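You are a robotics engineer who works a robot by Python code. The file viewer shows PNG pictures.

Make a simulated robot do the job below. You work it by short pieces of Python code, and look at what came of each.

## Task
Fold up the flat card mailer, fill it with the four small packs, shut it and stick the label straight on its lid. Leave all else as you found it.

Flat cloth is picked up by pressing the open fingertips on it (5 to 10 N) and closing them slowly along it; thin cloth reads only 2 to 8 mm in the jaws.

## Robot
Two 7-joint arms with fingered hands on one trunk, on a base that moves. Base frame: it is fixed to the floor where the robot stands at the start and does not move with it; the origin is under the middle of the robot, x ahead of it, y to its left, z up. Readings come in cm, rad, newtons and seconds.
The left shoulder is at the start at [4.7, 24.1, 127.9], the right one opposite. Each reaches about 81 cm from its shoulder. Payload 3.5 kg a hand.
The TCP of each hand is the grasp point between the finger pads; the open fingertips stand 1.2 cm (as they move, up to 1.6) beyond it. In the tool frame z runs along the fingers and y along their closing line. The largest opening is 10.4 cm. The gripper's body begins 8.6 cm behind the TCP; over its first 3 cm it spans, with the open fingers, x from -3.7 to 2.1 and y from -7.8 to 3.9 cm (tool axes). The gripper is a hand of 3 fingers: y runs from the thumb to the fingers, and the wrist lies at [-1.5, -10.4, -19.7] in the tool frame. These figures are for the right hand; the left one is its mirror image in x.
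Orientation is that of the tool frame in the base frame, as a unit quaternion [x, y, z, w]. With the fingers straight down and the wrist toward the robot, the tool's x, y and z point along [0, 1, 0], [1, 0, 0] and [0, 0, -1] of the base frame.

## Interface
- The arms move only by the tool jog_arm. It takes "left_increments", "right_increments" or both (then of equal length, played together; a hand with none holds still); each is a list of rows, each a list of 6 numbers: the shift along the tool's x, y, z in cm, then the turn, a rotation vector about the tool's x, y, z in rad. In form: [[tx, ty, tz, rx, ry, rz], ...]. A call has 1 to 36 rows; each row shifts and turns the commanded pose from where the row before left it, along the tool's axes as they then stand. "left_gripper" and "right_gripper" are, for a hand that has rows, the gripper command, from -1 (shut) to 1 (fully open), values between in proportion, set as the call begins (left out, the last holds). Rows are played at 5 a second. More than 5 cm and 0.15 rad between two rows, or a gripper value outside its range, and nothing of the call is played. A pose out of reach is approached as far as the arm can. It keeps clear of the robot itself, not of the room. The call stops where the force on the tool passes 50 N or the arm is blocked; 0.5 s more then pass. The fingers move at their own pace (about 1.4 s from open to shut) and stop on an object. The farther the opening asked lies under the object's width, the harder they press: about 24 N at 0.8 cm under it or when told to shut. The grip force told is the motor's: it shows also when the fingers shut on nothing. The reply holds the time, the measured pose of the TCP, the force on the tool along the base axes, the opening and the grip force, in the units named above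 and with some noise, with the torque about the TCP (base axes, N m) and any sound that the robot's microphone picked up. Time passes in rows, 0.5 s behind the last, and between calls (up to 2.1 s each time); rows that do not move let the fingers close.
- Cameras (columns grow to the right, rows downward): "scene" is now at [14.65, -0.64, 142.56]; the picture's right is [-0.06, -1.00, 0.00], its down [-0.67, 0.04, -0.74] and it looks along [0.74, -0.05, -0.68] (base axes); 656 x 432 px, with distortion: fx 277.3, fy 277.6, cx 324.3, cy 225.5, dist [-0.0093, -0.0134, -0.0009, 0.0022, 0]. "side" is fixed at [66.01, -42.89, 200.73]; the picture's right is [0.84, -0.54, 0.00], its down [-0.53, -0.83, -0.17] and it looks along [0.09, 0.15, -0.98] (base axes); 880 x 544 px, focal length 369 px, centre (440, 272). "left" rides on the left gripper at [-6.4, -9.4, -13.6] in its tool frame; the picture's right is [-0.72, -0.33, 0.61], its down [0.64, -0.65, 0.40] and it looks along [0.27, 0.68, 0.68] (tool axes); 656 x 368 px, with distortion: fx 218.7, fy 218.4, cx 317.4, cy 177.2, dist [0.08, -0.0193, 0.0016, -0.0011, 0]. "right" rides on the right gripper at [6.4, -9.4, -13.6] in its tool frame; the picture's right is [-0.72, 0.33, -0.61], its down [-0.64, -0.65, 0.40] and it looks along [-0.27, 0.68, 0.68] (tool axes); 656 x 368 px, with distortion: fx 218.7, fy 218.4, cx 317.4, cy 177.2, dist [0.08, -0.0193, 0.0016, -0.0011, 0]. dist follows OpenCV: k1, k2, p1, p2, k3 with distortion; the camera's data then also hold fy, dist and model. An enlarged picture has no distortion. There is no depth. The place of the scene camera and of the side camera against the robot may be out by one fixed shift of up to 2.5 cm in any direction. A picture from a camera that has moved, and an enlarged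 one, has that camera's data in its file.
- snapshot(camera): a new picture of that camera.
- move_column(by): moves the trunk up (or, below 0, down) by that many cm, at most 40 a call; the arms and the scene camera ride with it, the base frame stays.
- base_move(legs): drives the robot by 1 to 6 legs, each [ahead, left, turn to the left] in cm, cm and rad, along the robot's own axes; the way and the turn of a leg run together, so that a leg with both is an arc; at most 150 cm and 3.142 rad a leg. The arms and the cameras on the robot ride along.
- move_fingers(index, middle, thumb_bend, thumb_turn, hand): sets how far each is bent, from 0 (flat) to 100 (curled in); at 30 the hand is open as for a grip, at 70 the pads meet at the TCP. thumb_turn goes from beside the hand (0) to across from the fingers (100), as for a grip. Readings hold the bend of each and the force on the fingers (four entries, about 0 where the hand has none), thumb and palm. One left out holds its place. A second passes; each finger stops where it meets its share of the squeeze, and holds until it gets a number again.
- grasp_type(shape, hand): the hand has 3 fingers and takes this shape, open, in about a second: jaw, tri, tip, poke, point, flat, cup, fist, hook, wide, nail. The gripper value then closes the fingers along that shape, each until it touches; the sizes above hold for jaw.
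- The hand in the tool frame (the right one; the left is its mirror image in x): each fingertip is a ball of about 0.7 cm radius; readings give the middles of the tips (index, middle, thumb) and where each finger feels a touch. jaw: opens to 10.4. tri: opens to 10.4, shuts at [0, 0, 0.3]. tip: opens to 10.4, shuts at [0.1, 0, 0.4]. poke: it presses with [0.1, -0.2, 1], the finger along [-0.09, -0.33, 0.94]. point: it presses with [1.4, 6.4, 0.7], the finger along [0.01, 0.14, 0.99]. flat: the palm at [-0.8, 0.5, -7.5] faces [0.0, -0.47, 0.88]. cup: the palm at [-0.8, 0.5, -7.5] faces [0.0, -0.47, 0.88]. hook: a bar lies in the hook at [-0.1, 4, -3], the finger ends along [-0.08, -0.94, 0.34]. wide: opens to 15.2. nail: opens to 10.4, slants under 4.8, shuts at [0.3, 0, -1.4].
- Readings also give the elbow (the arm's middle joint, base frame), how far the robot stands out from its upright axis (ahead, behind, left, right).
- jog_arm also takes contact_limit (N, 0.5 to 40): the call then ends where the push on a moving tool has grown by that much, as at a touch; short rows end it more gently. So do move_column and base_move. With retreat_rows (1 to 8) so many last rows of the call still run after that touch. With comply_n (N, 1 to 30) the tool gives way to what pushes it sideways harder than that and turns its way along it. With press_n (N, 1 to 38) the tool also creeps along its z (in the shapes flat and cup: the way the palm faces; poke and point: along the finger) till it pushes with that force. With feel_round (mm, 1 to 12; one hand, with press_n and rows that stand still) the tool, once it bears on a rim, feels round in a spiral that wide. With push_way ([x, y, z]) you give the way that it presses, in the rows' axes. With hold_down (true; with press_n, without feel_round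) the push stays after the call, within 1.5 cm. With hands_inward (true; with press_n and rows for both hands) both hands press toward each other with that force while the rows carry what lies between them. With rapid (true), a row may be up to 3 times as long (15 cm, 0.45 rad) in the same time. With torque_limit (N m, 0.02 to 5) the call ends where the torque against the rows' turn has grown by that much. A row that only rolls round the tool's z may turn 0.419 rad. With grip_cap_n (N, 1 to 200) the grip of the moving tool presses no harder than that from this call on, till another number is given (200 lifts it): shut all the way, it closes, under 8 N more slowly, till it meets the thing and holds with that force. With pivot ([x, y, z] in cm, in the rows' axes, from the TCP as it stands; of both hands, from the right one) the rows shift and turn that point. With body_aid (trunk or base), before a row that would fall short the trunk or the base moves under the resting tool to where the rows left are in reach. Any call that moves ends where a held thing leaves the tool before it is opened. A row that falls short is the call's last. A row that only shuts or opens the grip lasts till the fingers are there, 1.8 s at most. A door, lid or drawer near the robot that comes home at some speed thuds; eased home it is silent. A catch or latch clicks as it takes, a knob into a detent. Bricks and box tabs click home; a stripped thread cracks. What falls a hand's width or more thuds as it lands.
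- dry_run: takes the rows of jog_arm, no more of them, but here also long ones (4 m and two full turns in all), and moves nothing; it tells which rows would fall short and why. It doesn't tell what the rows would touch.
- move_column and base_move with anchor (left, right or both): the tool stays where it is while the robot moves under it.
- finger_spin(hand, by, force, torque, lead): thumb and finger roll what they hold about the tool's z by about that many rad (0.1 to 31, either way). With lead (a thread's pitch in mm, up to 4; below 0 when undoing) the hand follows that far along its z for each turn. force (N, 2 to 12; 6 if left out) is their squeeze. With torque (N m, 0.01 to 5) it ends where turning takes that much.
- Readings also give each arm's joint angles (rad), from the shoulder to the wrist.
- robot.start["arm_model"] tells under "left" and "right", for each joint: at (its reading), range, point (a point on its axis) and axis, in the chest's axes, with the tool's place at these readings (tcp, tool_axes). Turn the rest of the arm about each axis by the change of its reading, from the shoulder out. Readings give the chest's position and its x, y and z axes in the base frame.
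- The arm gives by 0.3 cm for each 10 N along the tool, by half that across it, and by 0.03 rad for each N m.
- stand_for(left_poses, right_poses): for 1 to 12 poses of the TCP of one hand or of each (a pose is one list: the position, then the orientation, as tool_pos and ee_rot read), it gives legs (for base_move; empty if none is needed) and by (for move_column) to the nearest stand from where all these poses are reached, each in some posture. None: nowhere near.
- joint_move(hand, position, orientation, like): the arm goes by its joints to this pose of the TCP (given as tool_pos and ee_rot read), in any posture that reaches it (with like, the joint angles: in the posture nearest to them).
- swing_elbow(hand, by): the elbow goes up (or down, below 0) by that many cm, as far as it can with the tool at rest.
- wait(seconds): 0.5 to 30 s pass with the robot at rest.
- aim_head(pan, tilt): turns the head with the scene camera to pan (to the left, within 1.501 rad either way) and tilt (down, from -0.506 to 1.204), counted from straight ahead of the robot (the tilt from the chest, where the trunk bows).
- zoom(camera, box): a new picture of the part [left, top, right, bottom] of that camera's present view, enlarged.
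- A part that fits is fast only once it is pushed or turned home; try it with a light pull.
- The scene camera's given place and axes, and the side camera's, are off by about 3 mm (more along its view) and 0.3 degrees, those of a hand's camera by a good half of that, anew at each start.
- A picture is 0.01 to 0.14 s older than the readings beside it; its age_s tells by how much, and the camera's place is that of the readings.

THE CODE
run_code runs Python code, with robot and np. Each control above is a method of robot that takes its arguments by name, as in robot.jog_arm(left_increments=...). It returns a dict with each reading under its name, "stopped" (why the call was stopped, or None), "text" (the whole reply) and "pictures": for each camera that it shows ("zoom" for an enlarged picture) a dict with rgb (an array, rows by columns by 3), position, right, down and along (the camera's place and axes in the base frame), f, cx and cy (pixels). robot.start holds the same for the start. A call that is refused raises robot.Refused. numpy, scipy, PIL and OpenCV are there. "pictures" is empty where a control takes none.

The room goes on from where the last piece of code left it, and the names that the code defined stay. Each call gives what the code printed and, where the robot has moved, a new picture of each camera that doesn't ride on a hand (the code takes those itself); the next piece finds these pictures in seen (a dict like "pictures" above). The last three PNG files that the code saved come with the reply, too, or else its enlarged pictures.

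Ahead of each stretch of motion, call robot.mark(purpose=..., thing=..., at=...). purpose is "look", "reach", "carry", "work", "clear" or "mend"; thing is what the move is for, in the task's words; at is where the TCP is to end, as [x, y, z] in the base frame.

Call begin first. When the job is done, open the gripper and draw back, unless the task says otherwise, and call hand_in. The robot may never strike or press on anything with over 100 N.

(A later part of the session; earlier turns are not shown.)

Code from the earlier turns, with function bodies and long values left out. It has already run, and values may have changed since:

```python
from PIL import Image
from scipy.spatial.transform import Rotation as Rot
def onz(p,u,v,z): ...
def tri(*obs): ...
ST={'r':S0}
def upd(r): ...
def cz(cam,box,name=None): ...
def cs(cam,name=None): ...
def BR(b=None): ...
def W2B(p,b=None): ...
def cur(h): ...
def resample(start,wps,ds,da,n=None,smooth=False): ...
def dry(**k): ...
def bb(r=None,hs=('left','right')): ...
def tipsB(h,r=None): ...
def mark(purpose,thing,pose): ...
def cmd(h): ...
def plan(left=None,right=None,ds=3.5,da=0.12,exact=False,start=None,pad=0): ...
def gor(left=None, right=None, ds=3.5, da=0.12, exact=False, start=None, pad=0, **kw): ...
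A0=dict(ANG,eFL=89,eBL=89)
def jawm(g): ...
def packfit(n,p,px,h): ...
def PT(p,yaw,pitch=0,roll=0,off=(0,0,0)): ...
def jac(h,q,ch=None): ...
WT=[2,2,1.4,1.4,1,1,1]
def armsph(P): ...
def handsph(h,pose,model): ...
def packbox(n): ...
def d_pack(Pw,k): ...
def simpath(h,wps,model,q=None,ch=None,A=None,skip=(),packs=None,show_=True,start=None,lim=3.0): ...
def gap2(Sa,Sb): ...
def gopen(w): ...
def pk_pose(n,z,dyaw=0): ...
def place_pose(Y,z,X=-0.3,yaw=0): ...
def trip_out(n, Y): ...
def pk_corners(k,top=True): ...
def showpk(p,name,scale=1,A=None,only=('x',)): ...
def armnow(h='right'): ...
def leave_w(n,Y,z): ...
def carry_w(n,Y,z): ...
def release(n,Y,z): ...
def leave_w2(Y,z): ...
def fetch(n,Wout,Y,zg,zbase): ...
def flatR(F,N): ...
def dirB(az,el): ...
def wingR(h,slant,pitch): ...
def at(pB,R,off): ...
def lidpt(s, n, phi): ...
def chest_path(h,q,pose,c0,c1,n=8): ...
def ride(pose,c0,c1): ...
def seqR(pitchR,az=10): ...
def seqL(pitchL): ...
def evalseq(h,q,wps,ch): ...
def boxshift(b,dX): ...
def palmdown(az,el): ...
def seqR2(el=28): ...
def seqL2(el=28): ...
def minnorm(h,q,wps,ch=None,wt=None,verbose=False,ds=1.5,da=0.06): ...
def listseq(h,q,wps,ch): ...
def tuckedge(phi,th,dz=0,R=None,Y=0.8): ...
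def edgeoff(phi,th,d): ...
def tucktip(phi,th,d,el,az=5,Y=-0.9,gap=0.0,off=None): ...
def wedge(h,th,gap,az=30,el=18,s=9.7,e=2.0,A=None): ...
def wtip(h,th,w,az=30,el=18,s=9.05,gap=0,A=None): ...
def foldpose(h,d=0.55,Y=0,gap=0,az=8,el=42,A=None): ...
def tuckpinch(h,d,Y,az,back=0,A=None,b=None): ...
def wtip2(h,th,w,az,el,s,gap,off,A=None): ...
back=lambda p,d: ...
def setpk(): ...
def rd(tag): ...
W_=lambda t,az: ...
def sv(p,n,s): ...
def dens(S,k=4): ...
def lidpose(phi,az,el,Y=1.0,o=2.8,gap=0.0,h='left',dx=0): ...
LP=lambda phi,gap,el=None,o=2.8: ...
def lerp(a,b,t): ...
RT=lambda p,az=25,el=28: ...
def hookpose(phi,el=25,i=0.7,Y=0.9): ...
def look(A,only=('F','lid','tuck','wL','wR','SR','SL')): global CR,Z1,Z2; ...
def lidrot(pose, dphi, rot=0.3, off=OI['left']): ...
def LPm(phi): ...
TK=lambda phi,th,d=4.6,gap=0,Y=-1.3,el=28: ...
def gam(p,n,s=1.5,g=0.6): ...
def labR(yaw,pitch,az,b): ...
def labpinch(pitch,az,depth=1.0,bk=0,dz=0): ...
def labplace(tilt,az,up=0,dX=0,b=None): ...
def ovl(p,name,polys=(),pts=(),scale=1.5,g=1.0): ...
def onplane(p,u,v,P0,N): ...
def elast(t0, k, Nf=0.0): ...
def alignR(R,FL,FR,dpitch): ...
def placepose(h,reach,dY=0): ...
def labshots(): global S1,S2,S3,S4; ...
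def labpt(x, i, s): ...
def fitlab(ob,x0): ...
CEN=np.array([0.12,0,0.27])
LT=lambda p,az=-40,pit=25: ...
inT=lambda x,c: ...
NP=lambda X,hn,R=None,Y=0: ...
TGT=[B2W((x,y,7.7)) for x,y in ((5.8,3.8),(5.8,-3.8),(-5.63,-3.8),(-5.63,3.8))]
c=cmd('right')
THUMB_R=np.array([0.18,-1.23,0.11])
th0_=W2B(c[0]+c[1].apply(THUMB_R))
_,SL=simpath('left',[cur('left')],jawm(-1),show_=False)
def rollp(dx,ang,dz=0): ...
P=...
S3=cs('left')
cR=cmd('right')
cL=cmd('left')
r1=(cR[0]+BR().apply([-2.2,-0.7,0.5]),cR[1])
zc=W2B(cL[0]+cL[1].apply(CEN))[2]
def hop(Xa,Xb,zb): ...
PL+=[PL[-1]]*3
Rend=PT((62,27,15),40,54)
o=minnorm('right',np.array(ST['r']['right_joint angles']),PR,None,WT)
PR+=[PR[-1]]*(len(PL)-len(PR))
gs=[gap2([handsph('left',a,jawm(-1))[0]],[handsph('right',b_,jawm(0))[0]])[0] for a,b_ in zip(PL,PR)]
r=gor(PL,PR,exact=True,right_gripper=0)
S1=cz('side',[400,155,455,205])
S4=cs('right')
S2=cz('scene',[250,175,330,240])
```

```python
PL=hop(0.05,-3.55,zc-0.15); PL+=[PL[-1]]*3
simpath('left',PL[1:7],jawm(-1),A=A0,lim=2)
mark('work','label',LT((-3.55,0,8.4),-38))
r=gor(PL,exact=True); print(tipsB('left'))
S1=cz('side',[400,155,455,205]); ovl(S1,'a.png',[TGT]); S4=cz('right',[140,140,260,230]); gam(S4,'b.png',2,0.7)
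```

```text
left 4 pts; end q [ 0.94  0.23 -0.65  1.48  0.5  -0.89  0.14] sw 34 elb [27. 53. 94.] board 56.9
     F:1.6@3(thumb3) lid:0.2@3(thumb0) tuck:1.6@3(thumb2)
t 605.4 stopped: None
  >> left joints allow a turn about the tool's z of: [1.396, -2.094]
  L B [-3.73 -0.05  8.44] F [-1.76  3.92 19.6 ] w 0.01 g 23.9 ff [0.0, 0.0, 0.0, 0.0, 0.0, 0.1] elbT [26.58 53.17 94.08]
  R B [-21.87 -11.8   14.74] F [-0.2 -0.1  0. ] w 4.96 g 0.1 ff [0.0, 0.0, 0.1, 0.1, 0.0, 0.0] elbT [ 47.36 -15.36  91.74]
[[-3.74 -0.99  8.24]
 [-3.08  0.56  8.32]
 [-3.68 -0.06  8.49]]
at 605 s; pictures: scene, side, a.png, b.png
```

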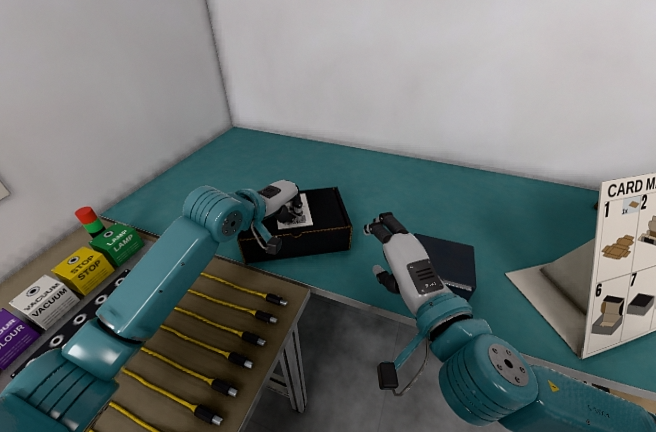

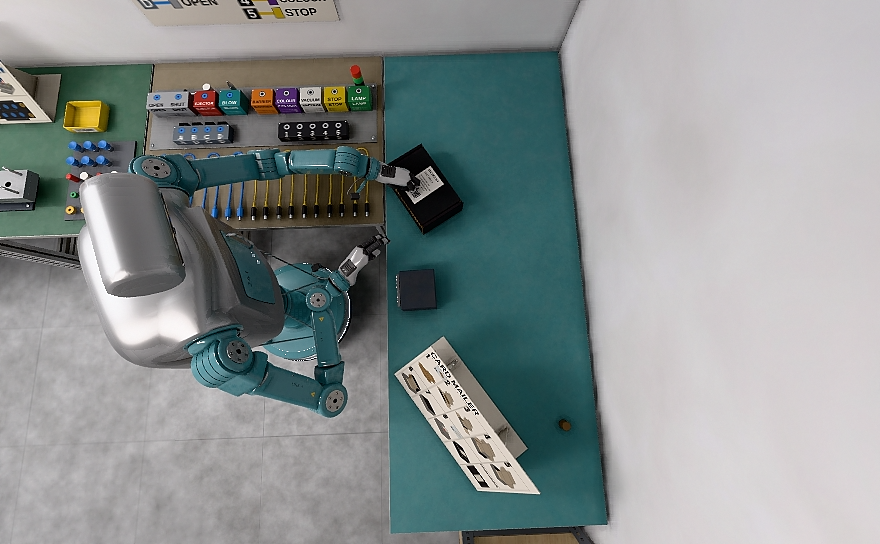

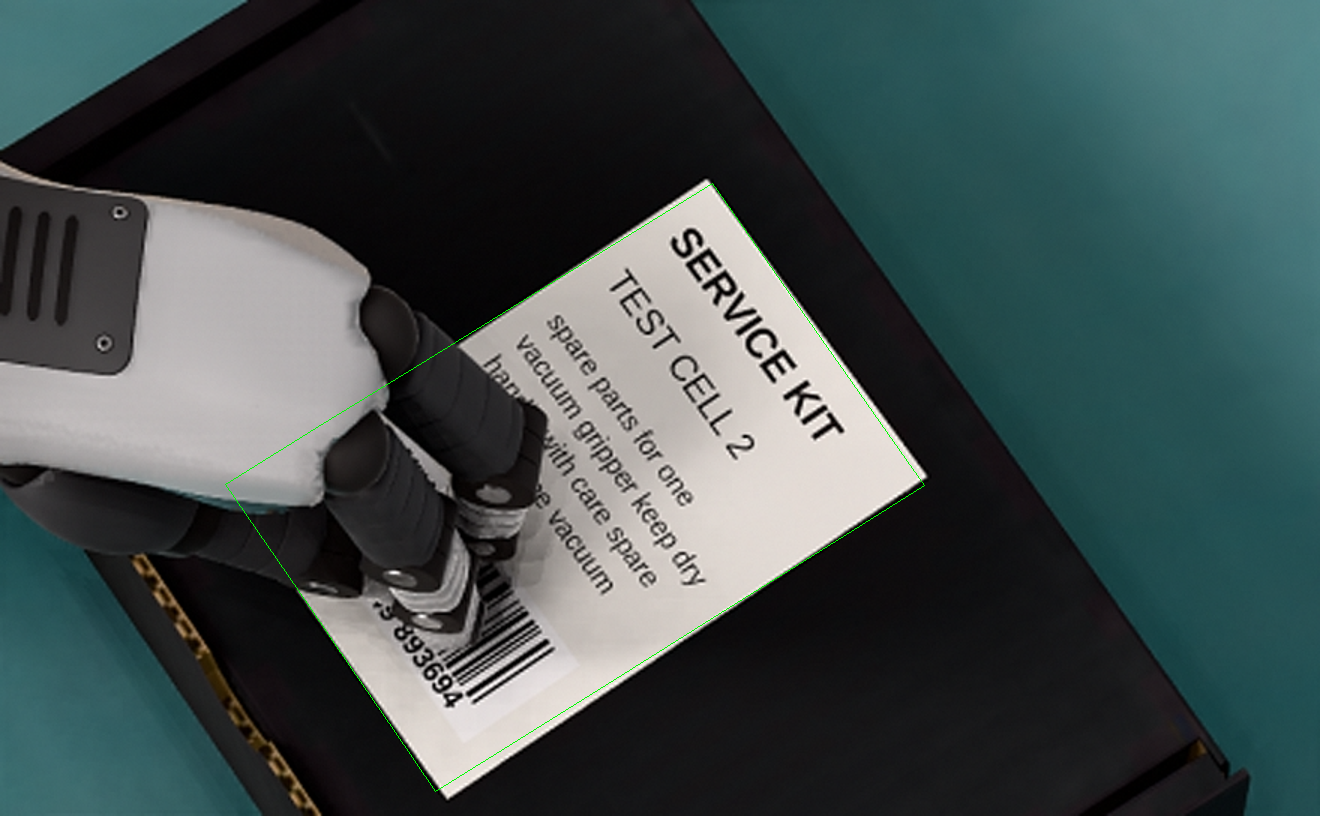

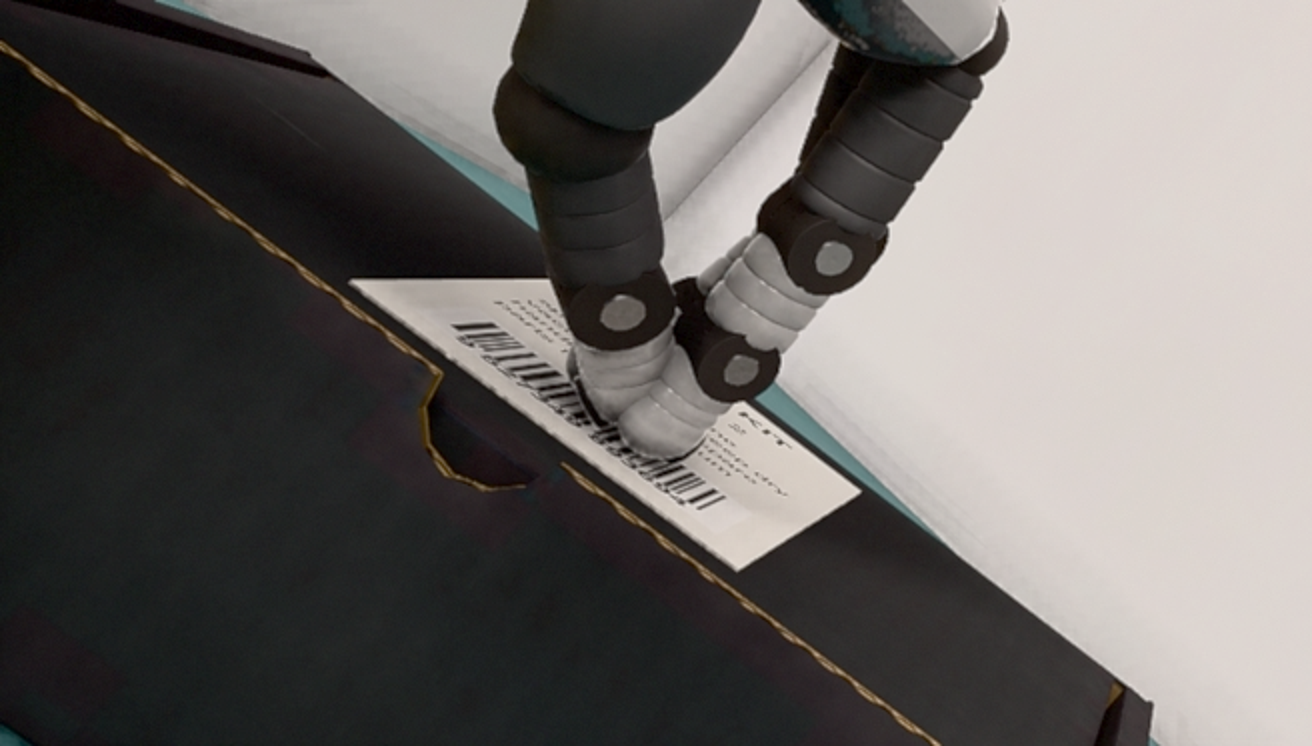

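```python
P1=[LT((-3.55,0,z),-38) for z in (7.8,8.8,10.0)]+[LT((-4.0,0.4,11.8),-38),LT((-4.9,1.2,13.6),-37.5)]
Lend=LT((-12,8,23),-34,28)
q_,S_=simpath('left',P1[1:],jawm(-1),A=A0,lim=2); q2,S2_=simpath('left',[Lend],jawm(0.3),q=q_,A=A0,lim=8)
o=minnorm('left',q_,[Lend],None,WT); assert max(x[2] for x in o)<0.2 and min(x[1][3][2] for x in o)>90
_,SR=simpath('right',[cur('right')],jawm(0),show_=False); assert gap2(S2_,[SR[-1]])[0]>5
mark('clear','label',Lend)
r=gor(P1,exact=True)
if not r['stopped']: r=gor([Lend],ds=2.2,left_gripper=0.3)
Z1=cz('side',[375,135,475,245]); gam(Z1,'a.png',1.5,0.7); Z2=cz('scene',[225,170,365,275]); gam(Z2,'b.png',1.5,0.7); S4=cz('right',[20,110,280,310]); gam(S4,'c.png',2,0.65)
```

```text
left 4 pts; end q [ 0.97  0.26 -0.6   1.62  0.51 -1.04  0.18] sw 34 elb [27. 54. 95.] board 56.9
     lid:1.0@0(thumb0)
left 10 pts; end q [ 0.94  0.41 -0.44  2.1   0.57 -1.39  0.33] sw 34 elb [23. 58. 95.] board 58.3
     F:4.3@0(thumb0) lid:4.7@0(thumb0) tuck:4.7@0(thumb0) reach:3.3@0() jlim:4.1@9(q4)
t 606.8 stopped: None
  >> left joints allow a turn about the tool's z of: [1.571, -2.443]
  L B [-4.92  1.01 14.04] F [1.   0.09 0.  ] w 0.01 g 23.6 ff [0.0, 0.0, 0.1, 0.0, 0.0, 0.0] elbT [27.02 54.51 95.23]
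  R B [-21.71 -11.84  14.8 ] F [ 0.5  -0.41 -0.7 ] w 4.96 g 0.0 ff [0.0, 0.0, 0.0, 0.0, 0.1, 0.0] elbT [ 47.64 -15.41  91.85]
t 608.7 stopped: None
  >> left joints allow a turn about the tool's z of: [3.491, -1.571]
  L B [-12.1    7.93  23.26] F [-0.19  0.6  -1.1 ] w 6.71 g 0.1 ff [0.0, 0.1, 0.1, 0.1, 0.0, 0.1] elbT [22.94 59.03 95.94]
  R B [-21.7  -11.85  14.77] F [1.51 0.68 0.7 ] w 4.96 g 0.0 ff [0.0, 0.1, 0.0, 0.0, 0.0, 0.1] elbT [ 47.64 -15.41  91.85]
at 609 s; pictures: scene, side, a.png, b.png, c.png
```

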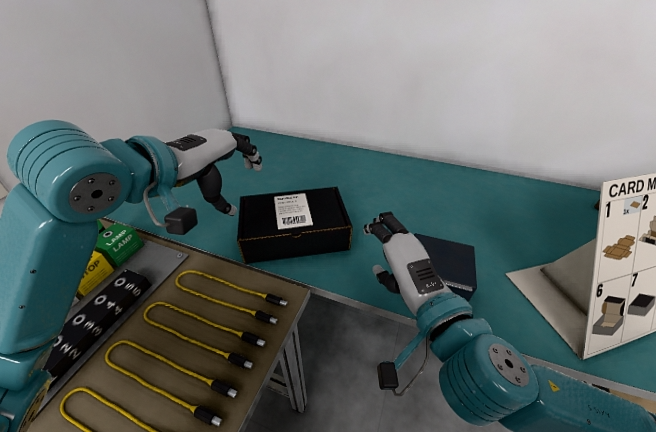

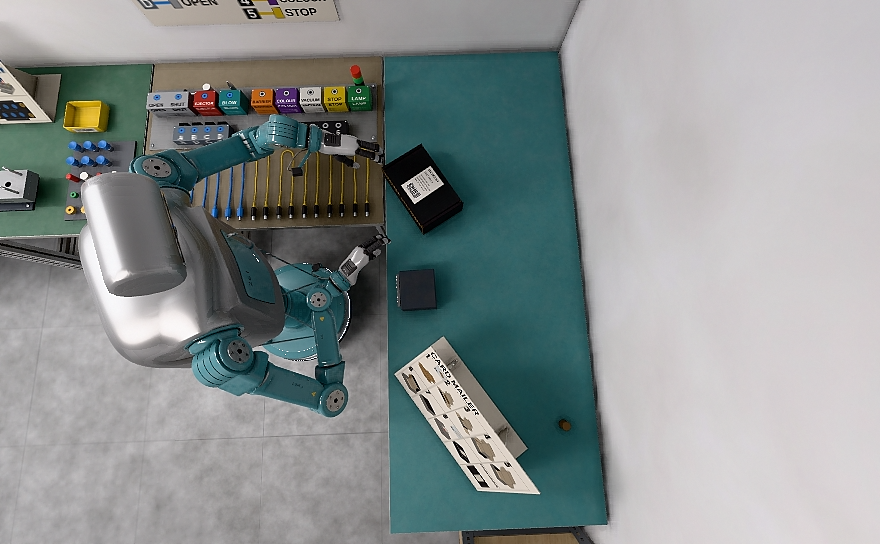

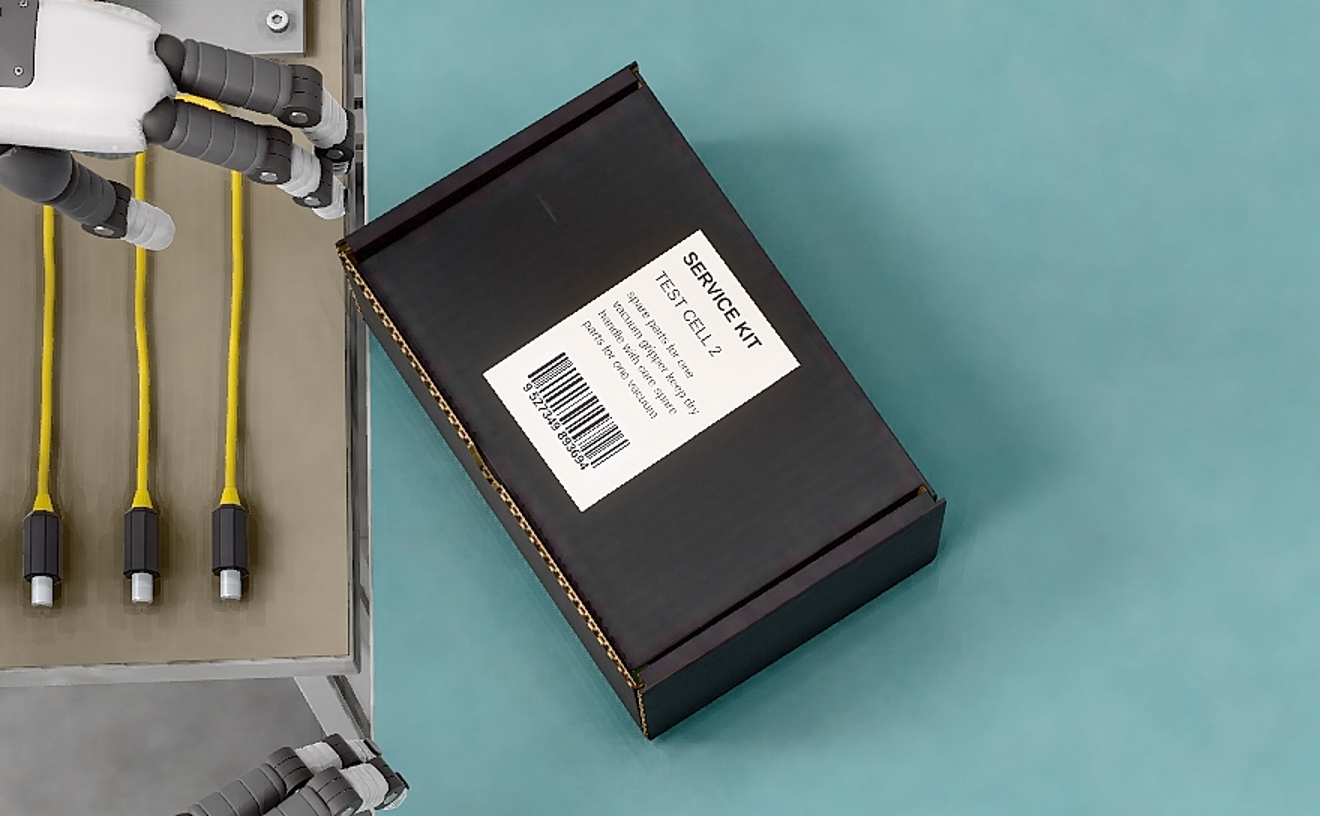

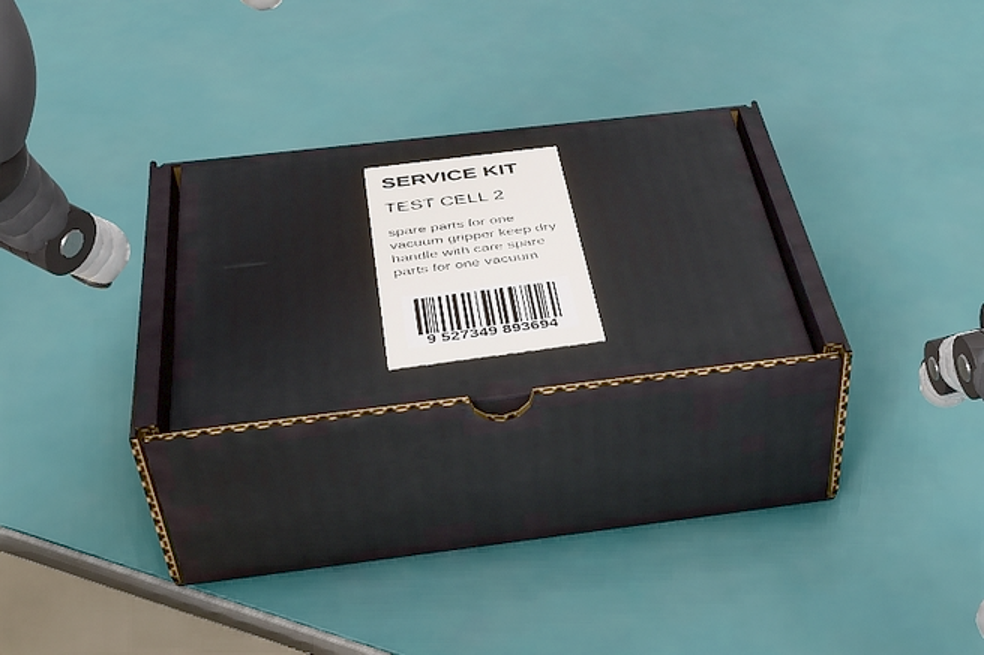

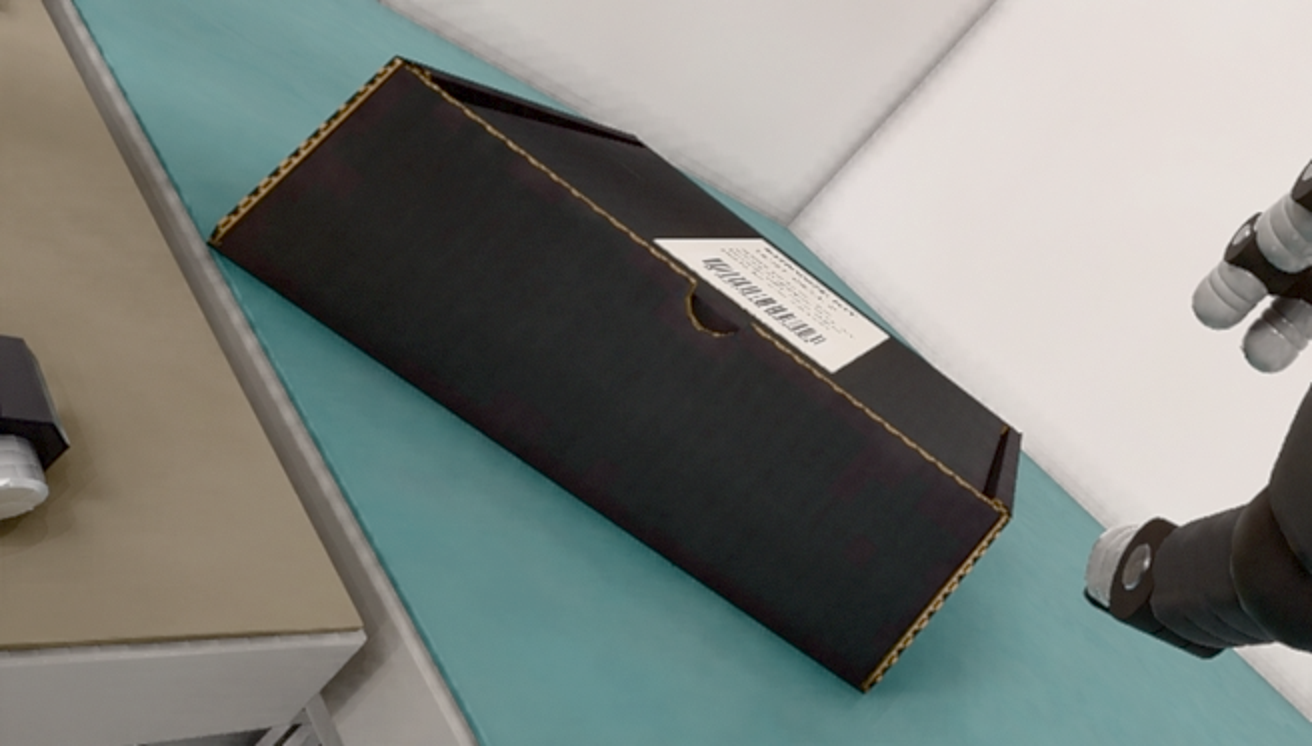

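```python
pts=[W2B(tri((Z1,*(np.array(a_)/1.5)),(Z2,*(np.array(b_)/1.5)))[0]) for a_,b_ in (((700,229),(364,168)),((800,365),(555,146)),((581,511),(606,340)),((483,375),(388,370)))]
pts=np.array(pts); print(pts.round(2),'centre',pts.mean(0).round(2),'yaw',np.degrees(np.arctan2(*(pts[0]-pts[3]+pts[1]-pts[2])[1::-1])).round(2))
e=[W2B(onz(Z1,u/1.5,v/1.5,87.8)) for u,v in ((647,90),(928,484))]; print('lid back edge',np.round(e,2))
s0=np.asarray(robot.start['pictures']['side']['rgb']).astype(np.uint8); s1=np.asarray(robot.snapshot(camera='side')['pictures']['side']['rgb']).astype(np.uint8)
Image.fromarray(np.vstack([s0,s1])).resize((1100,1360),Image.BICUBIC).save('a.png')
```

```text
[[ 5.77  3.92  7.8 ]
 [ 5.95 -3.67  7.74]
 [-5.51 -3.95  7.49]
 [-5.67  3.65  7.43]] centre [ 0.13 -0.01  7.61] yaw 1.38
lid back edge [[  7.41  10.68   7.8 ]
 [  7.5  -11.24   7.8 ]]
at 609 s; pictures: a.png
```

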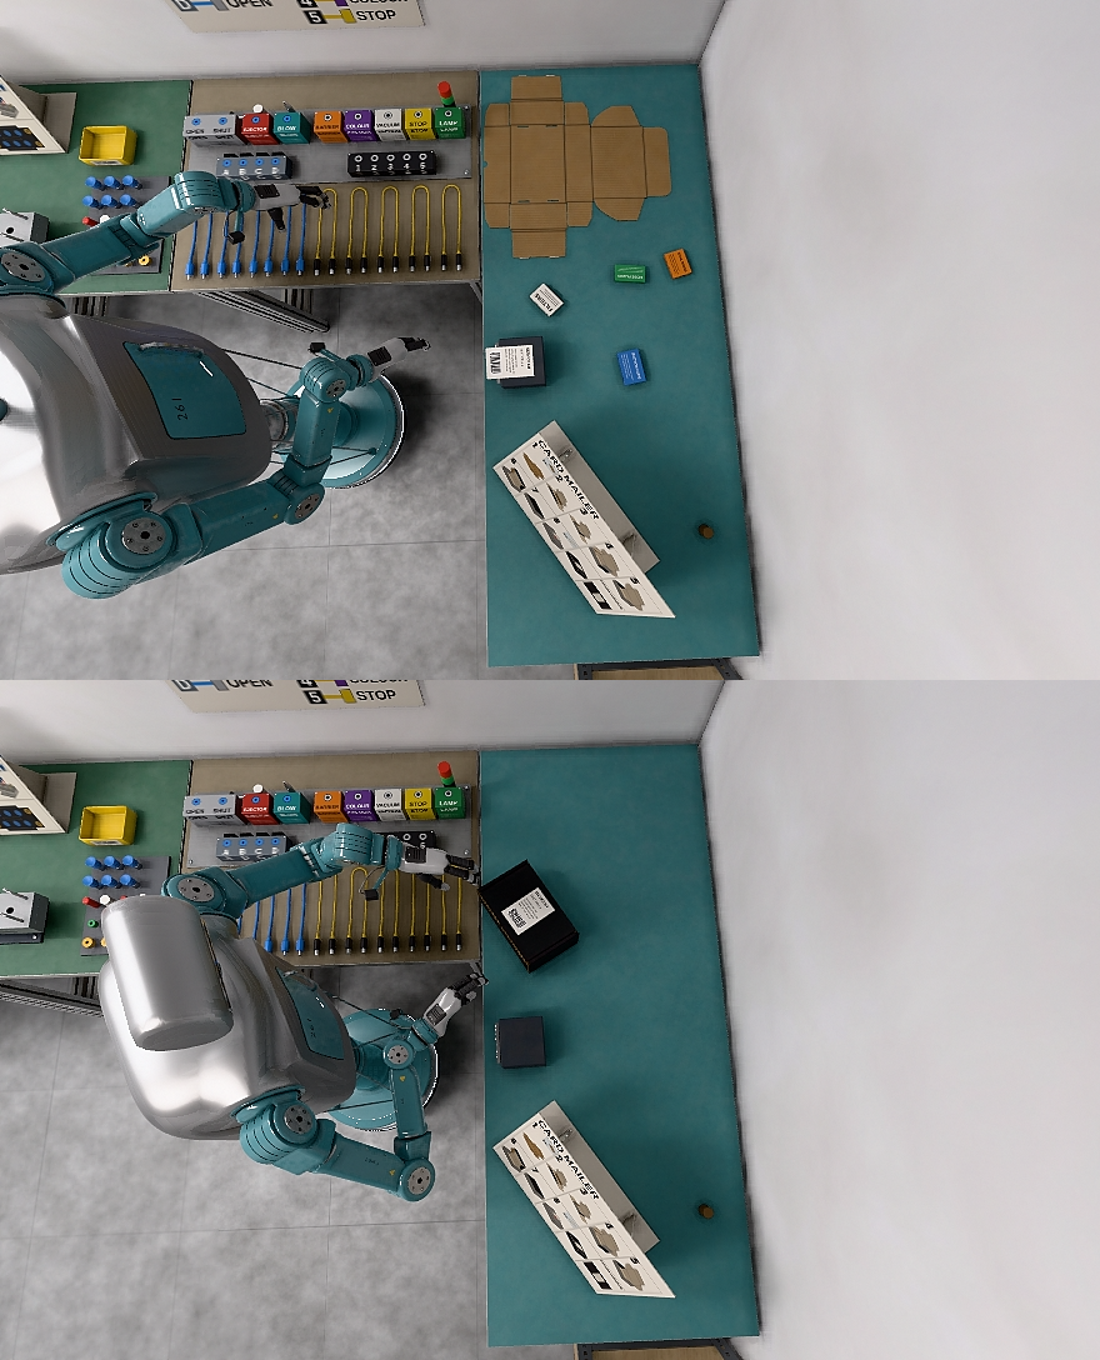

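Request:
hand_in()

```text
Handed in.
```

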